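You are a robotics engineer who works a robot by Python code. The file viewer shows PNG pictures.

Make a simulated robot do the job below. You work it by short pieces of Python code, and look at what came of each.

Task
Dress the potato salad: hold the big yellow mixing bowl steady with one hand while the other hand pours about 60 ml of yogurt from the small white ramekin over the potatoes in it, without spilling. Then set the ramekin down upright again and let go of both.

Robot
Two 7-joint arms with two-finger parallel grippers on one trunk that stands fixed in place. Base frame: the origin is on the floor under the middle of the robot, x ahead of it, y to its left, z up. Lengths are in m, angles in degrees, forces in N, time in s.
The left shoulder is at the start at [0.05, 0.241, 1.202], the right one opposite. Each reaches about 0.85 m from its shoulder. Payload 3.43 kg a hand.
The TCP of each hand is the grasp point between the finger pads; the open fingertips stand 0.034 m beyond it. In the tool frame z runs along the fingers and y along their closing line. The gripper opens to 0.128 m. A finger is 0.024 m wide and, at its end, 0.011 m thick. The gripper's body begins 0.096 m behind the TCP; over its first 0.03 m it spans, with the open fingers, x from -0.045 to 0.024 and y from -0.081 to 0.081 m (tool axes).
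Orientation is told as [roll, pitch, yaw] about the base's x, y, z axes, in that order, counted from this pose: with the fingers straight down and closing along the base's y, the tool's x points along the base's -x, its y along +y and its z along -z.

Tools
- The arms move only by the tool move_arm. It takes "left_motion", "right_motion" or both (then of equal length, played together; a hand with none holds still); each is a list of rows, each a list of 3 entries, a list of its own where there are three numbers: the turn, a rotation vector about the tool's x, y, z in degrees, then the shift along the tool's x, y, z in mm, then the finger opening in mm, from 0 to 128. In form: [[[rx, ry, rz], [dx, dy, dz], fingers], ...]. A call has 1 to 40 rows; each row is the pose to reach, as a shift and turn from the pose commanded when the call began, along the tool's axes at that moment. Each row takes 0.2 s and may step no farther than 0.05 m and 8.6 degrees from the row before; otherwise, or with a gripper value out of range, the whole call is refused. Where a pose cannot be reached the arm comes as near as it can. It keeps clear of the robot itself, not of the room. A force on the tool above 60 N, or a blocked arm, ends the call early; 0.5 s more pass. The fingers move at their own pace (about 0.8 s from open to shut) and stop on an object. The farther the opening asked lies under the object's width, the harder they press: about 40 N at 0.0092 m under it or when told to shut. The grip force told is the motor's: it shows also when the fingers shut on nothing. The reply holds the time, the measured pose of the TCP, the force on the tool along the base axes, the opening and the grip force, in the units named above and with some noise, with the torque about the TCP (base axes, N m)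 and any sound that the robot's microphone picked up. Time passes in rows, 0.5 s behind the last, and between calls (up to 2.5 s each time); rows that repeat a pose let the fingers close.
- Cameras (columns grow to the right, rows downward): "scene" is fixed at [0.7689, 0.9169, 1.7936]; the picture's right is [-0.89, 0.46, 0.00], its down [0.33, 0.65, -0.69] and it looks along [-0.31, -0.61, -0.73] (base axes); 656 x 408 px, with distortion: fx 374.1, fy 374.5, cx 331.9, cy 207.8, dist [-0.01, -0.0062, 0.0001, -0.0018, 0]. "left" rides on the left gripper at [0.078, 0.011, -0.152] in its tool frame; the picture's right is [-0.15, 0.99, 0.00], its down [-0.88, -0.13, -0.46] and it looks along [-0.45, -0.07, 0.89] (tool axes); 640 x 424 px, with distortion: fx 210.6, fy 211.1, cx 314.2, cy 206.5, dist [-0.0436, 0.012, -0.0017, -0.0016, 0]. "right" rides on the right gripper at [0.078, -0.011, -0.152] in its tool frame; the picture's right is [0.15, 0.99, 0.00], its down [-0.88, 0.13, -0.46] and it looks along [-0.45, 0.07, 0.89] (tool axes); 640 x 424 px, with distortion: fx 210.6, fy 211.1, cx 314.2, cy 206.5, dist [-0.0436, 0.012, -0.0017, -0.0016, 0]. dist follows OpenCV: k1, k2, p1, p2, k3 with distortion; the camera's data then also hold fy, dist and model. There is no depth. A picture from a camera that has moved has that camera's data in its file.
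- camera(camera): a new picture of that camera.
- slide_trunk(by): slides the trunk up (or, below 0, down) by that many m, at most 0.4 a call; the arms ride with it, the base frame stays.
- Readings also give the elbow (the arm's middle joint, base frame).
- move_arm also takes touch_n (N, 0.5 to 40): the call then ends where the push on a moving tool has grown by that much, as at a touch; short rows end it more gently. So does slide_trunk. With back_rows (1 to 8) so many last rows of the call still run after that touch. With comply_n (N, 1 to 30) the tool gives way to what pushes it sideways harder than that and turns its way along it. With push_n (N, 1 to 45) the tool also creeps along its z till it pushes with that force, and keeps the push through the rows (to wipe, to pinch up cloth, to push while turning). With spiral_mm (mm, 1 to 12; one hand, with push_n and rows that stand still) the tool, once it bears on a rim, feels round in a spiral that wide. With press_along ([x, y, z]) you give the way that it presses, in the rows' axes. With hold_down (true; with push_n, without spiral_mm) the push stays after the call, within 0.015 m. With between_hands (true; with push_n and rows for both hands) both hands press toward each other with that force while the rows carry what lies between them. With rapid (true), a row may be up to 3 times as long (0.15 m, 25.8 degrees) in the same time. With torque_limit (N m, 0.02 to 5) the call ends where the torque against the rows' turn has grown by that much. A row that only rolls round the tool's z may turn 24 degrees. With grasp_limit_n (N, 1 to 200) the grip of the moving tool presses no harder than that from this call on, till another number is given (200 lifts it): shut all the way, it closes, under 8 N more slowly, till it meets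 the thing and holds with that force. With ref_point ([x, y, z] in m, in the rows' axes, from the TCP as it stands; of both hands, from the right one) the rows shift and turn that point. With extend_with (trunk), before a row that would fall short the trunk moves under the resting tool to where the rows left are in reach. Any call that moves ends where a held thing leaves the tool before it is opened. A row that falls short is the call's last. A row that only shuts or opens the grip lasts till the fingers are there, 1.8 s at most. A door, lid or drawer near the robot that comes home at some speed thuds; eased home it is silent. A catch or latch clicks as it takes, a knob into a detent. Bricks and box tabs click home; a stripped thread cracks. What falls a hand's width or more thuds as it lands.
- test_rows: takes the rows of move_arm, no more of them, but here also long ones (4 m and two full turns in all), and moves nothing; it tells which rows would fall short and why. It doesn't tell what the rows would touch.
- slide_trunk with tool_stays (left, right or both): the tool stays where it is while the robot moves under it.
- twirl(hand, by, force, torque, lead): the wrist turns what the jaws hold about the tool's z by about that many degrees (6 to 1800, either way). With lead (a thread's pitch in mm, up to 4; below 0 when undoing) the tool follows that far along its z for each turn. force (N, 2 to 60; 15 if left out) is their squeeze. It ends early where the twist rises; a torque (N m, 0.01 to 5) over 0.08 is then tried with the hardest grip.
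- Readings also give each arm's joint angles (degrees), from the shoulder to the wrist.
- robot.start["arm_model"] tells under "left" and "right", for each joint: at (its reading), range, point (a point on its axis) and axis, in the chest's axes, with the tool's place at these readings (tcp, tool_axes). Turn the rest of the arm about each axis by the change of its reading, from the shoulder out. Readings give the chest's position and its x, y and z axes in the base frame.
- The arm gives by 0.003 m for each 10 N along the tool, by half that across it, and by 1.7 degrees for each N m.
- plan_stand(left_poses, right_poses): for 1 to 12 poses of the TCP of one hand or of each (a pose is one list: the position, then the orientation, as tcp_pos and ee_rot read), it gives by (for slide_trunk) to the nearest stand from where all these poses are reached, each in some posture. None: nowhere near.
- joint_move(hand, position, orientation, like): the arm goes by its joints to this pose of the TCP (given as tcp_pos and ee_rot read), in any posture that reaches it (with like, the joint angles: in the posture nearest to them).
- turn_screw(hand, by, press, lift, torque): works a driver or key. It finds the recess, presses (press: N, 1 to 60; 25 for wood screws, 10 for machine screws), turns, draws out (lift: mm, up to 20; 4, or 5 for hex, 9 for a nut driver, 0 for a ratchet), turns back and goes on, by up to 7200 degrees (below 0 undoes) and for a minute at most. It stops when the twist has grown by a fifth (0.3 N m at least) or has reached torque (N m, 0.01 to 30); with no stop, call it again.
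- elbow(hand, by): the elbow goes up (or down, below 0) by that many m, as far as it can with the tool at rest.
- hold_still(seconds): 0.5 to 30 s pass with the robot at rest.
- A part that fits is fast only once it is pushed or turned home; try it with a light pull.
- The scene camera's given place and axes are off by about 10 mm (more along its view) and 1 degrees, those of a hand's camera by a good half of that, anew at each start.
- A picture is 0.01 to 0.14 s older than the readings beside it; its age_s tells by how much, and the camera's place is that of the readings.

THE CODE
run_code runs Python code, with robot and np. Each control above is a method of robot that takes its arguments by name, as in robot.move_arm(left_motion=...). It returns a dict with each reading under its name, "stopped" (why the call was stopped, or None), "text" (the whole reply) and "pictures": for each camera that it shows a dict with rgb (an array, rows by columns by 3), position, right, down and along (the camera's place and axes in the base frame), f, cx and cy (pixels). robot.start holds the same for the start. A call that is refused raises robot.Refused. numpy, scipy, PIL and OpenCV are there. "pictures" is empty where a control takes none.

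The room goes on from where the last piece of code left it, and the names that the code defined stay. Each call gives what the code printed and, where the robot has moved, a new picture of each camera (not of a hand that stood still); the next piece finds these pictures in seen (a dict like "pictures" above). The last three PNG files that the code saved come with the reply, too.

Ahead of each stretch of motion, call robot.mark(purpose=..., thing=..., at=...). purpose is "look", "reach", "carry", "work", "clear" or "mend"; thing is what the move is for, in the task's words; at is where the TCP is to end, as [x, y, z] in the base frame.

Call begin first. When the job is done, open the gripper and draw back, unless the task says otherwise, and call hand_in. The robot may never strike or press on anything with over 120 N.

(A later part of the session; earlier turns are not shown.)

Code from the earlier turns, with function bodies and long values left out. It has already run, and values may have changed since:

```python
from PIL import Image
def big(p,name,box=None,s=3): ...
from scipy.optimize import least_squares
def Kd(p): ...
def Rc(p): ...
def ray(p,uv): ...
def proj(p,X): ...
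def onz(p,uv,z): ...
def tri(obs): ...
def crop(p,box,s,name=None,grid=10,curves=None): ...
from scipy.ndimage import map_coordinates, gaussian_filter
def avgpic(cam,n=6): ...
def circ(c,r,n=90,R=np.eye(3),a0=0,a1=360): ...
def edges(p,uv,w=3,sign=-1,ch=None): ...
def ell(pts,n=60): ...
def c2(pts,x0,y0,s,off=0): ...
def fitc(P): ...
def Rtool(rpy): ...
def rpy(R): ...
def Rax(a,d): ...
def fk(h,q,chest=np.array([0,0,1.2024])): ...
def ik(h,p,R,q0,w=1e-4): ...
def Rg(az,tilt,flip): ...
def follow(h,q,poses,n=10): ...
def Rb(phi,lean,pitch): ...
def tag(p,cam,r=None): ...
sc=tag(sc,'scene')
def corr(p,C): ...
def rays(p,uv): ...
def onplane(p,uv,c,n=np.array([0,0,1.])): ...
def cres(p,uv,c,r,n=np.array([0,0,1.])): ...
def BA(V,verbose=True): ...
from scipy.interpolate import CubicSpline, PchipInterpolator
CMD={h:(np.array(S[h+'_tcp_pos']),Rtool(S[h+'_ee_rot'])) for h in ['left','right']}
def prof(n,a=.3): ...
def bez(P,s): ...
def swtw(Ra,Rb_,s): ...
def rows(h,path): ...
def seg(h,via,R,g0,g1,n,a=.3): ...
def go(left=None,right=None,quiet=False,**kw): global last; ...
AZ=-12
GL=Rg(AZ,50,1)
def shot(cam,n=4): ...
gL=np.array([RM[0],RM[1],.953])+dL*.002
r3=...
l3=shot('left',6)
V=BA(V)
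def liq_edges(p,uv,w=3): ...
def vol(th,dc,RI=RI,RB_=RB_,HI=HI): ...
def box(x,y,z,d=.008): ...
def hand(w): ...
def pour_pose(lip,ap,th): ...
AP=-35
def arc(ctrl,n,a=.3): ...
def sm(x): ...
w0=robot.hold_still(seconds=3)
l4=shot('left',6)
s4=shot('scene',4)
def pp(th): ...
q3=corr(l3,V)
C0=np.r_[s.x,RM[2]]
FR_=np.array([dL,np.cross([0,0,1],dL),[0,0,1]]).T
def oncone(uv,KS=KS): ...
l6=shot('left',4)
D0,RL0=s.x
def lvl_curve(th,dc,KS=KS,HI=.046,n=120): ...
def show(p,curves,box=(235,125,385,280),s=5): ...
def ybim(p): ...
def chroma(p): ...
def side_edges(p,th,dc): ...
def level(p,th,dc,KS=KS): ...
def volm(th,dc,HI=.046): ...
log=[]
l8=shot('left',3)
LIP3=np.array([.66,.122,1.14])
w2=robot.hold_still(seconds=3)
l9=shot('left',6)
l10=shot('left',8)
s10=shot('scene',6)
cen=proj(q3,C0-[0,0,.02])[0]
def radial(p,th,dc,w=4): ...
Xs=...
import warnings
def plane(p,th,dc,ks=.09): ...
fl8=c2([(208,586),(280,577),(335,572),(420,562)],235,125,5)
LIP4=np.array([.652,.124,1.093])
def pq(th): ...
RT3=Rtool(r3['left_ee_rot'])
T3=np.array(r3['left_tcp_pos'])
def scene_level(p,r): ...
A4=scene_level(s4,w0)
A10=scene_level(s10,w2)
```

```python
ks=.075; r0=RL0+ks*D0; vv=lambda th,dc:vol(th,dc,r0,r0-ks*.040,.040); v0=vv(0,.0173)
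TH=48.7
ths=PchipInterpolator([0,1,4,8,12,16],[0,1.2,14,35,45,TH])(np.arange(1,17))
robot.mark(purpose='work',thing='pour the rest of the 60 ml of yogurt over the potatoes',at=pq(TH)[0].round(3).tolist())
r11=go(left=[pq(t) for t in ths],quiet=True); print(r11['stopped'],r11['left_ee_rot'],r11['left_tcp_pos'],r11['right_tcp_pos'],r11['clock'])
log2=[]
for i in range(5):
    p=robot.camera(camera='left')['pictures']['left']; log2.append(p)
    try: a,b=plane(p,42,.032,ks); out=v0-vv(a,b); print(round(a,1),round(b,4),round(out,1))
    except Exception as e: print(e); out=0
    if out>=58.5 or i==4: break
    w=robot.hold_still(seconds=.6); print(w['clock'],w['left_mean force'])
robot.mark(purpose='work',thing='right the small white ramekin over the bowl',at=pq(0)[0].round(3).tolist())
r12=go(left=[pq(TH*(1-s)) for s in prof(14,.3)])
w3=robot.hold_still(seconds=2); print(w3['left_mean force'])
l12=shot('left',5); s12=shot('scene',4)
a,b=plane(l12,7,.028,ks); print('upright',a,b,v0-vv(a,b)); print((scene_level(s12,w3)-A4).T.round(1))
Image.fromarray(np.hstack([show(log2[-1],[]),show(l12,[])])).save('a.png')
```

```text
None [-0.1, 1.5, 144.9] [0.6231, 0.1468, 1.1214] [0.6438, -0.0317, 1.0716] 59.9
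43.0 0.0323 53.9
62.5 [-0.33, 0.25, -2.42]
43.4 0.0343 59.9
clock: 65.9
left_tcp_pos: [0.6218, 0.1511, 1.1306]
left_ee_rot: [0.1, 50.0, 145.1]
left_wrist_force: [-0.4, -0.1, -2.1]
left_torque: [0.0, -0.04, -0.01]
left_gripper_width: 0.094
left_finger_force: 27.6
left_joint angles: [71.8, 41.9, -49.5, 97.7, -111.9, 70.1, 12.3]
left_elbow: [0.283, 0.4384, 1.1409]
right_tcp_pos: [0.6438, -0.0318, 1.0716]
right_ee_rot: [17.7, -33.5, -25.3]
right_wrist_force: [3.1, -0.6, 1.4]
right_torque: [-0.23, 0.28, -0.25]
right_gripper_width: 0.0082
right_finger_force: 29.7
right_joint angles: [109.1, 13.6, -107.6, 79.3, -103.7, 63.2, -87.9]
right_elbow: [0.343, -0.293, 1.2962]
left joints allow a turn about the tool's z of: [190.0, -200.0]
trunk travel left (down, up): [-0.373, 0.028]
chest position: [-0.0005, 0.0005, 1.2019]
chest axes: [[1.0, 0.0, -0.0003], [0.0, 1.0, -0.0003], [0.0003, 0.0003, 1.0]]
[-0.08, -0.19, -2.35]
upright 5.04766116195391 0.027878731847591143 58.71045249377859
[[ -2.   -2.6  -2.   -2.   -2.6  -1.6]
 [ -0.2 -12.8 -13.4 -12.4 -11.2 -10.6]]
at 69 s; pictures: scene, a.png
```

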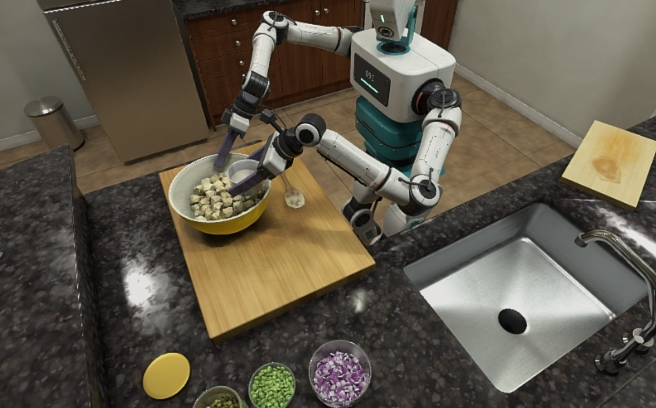

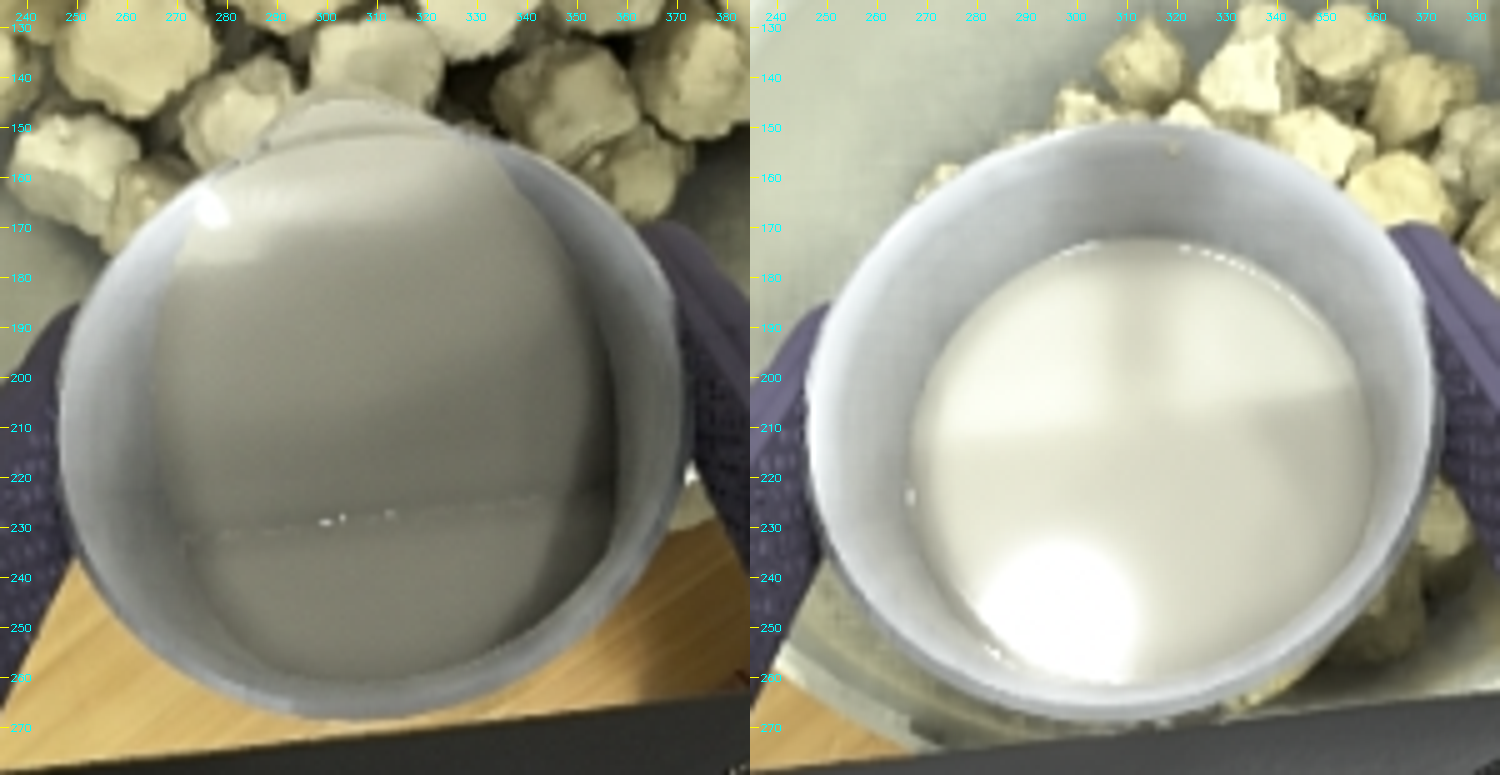

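```python
pS=CMD['left'][0]; pD=gL+[0,0,.006]
P,u=arc([pS,pS+[-.02,.05,.05],np.array([.50,.47,1.17]),pD+[0,0,.14],pD],24,.33)
back=[(p,Rg(AP+(AZ-AP)*sm(s/.95),50,1),80) for p,s in zip(P,u)]
robot.mark(purpose='carry',thing='small white ramekin',at=gL.round(3).tolist())
r13=go(left=back,quiet=True); print(r13['stopped'],r13['left_tcp_pos'],r13['left_ee_rot'],r13['left_wrist_force'],r13['left_elbow'])
if not r13['stopped']:
    r14=go(left=[(gL+[0,0,z/1000],GL,80) for z in [4.5,3,2,1,0,-.7,-1.2]],touch_n=2.5)
```

```text
None [0.4255, 0.6599, 0.9594] [-0.2, 49.8, 168.2] [0.2, 0.3, -3.2] [0.0143, 0.5513, 1.2231]
clock: 76.9
left_tcp_pos: [0.4283, 0.6598, 0.9535]
left_ee_rot: [-0.1, 49.8, 168.2]
left_wrist_force: [0.4, -0.8, -2.1]
left_torque: [0.02, -0.04, -0.01]
left_gripper_width: 0.094
left_finger_force: 26.8
left_joint angles: [60.5, 101.0, -86.9, 75.6, -23.8, 37.0, -75.5]
left_elbow: [0.0158, 0.5479, 1.2179]
right_tcp_pos: [0.6438, -0.0318, 1.0716]
right_ee_rot: [17.7, -33.5, -25.3]
right_wrist_force: [0.3, 0.0, 1.4]
right_torque: [-0.04, 0.01, -0.11]
right_gripper_width: 0.0082
right_finger_force: 30.1
right_joint angles: [109.1, 13.5, -107.5, 79.1, -103.6, 63.3, -88.0]
right_elbow: [0.3389, -0.2946, 1.2952]
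left joints allow a turn about the tool's z of: [100.0, -290.0]
trunk travel left (down, up): [-0.373, 0.028]
chest position: [-0.0001, -0.0003, 1.2012]
chest axes: [[1.0, 0.0, -0.0001], [0.0, 1.0, -0.0002], [0.0001, 0.0002, 1.0]]
stopped in row 7 (left hand): the force on the tool changed by as much as was asked; the commanded pose now lies on the row's line, as far along as the tool got
at 77 s; pictures: scene, left
```

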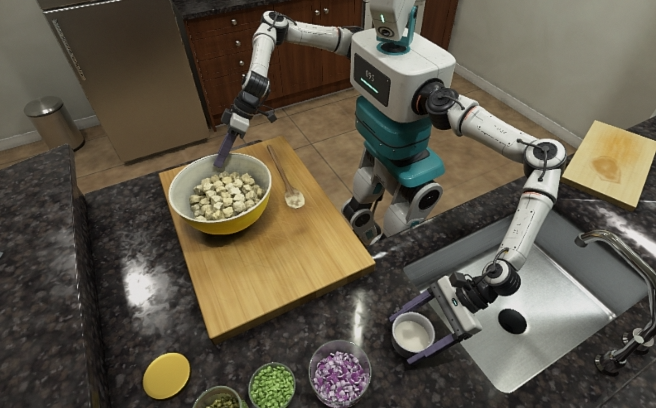

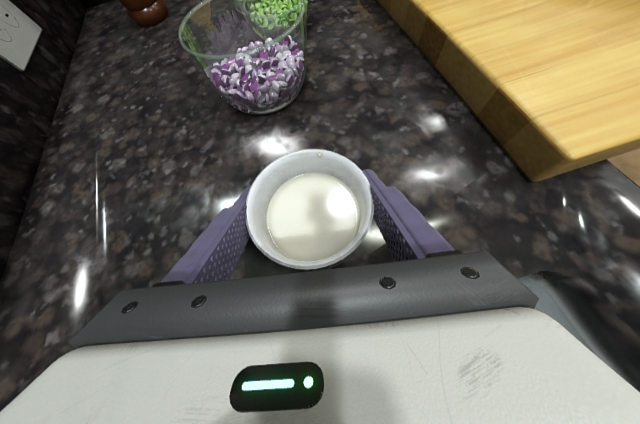

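```python
pl0,Rl0=CMD['left']; pr0,Rr0=CMD['right']; pl0=pl0-[0,0,.0006]
eL=pl0+[-.015,-.04,.18]; eR=pr0-Rr0[:,2]*.17+[0,-.02,0]
pl=[(pl0,Rl0,g) for g in [80,96,106,118,128]]+[(bez([pl0,pl0+[-.01,0,.11],eL],s),Rl0,128) for s in prof(11,.4)]
pr=[(pr0,Rr0,g) for g in [0,14,24,34,40]]+[(bez([pr0,pr0-Rr0[:,2]*.1,eR],s),Rr0,40+50*sm((s-.3)/.7)) for s in prof(11,.4)]
robot.mark(purpose='clear',thing='small white ramekin and big yellow mixing bowl',at=eL.round(3).tolist())
r15=go(left=pl,right=pr)
sf=shot('scene',4); rf=shot('right',3)
Image.fromarray(np.vstack([crop(sc,(140,120,460,408),3,grid=0),crop(sf,(140,120,460,408),3,grid=0)])).save('a.png')
crop(rf,(300,20,560,210),5,'b.png',grid=0)
```

```text
clock: 82.0
left_tcp_pos: [0.4118, 0.6198, 1.1346]
left_ee_rot: [-0.1, 49.8, 168.2]
left_wrist_force: [-0.4, -1.1, 0.8]
left_torque: [0.03, 0.0, 0.0]
left_gripper_width: 0.1283
left_finger_force: 0.0
left_joint angles: [51.7, 115.5, -55.5, 89.2, -41.2, 49.6, -46.0]
left_elbow: [-0.0363, 0.5245, 1.2858]
right_tcp_pos: [0.5417, -0.0601, 1.2067]
right_ee_rot: [18.0, -33.6, -25.2]
right_wrist_force: [-0.5, 0.4, -0.4]
right_torque: [-0.01, 0.02, 0.01]
right_gripper_width: 0.0883
right_finger_force: 0.2
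right_joint angles: [125.4, 24.5, -98.0, 97.8, -92.2, 78.5, -85.7]
right_elbow: [0.289, -0.3509, 1.3685]
left joints allow a turn about the tool's z of: [130.0, -280.0]
right joints allow a turn about the tool's z of: [260.0, -80.0]
trunk travel left (down, up): [-0.373, 0.028]
chest position: [-0.0002, -0.0005, 1.2013]
chest axes: [[1.0, 0.0, 0.0], [0.0, 1.0, 0.0], [0.0, 0.0, 1.0]]
at 82 s; pictures: scene, right, left, a.png, b.png
```

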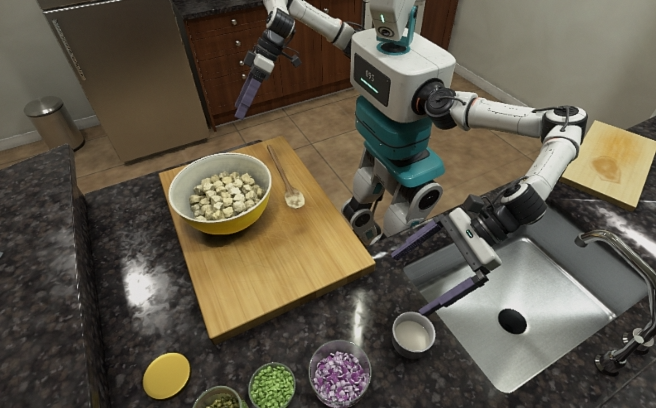

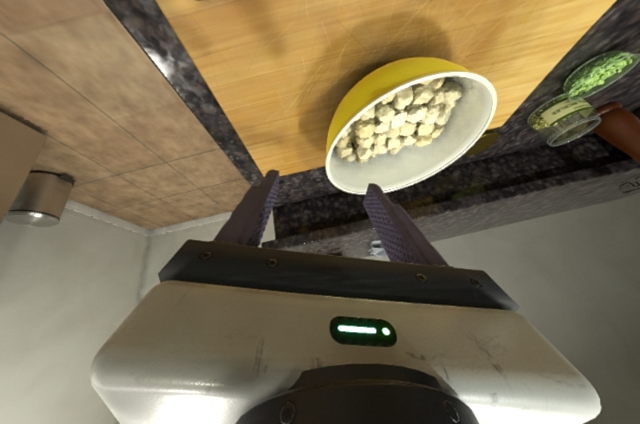

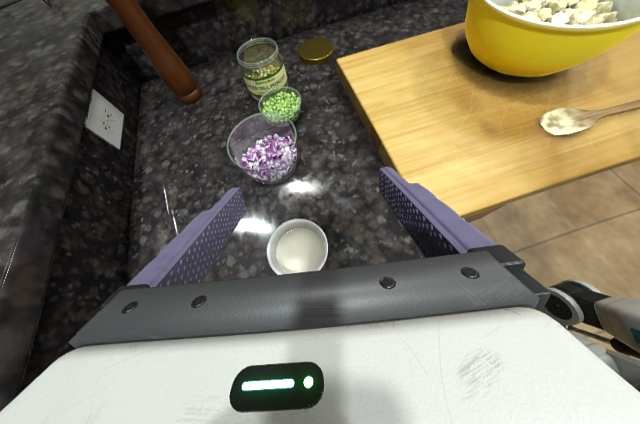

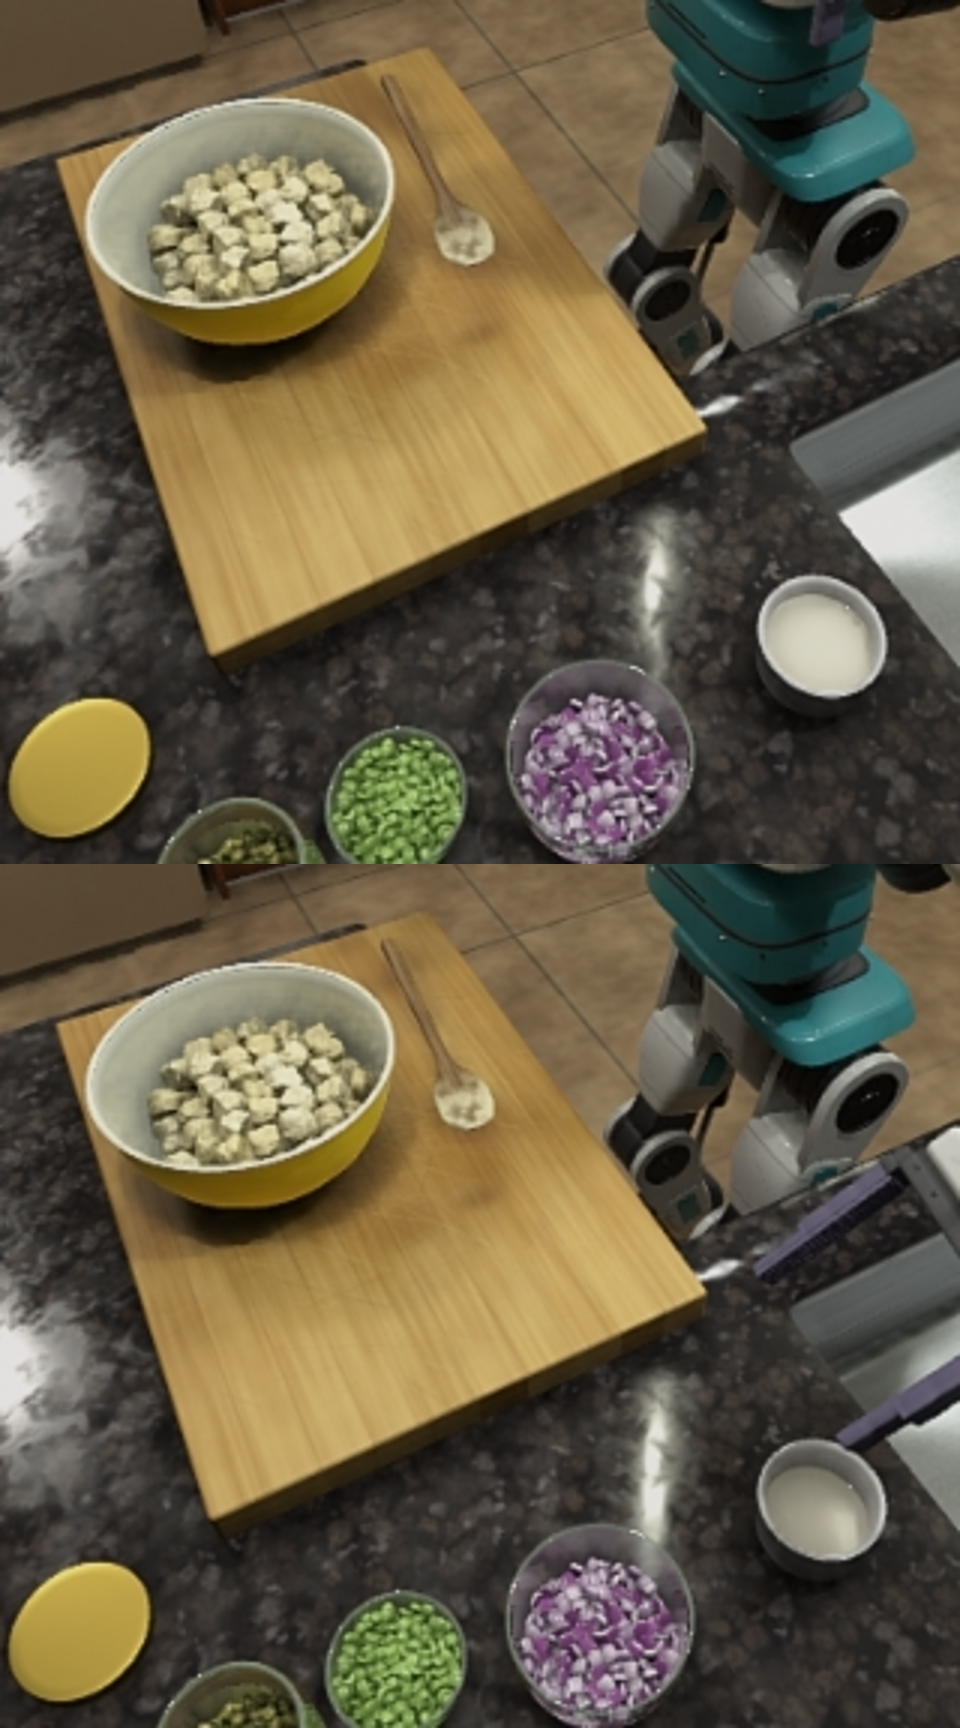

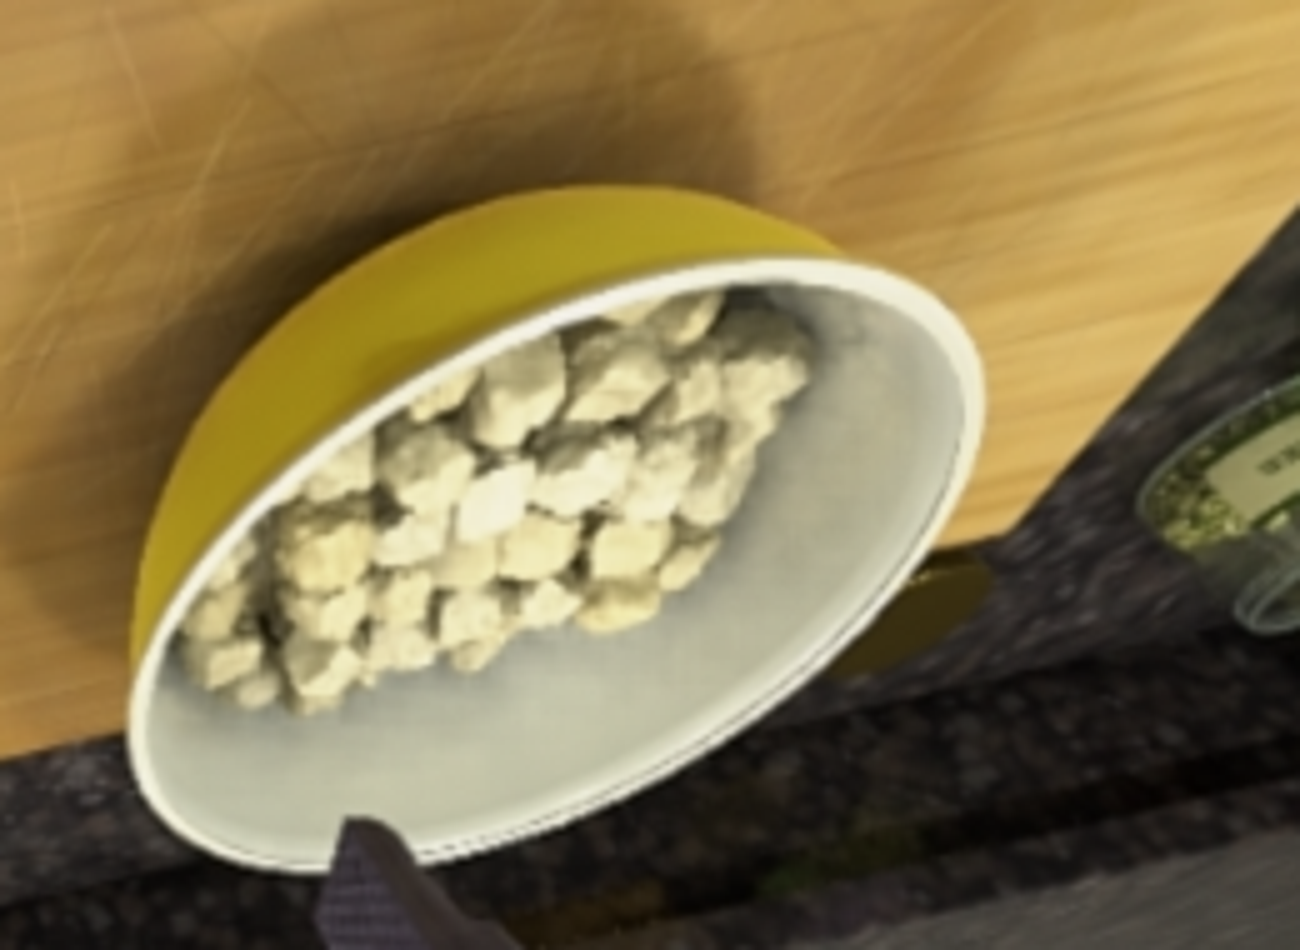

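Request:
hand_in()

```text
Handed in.
```

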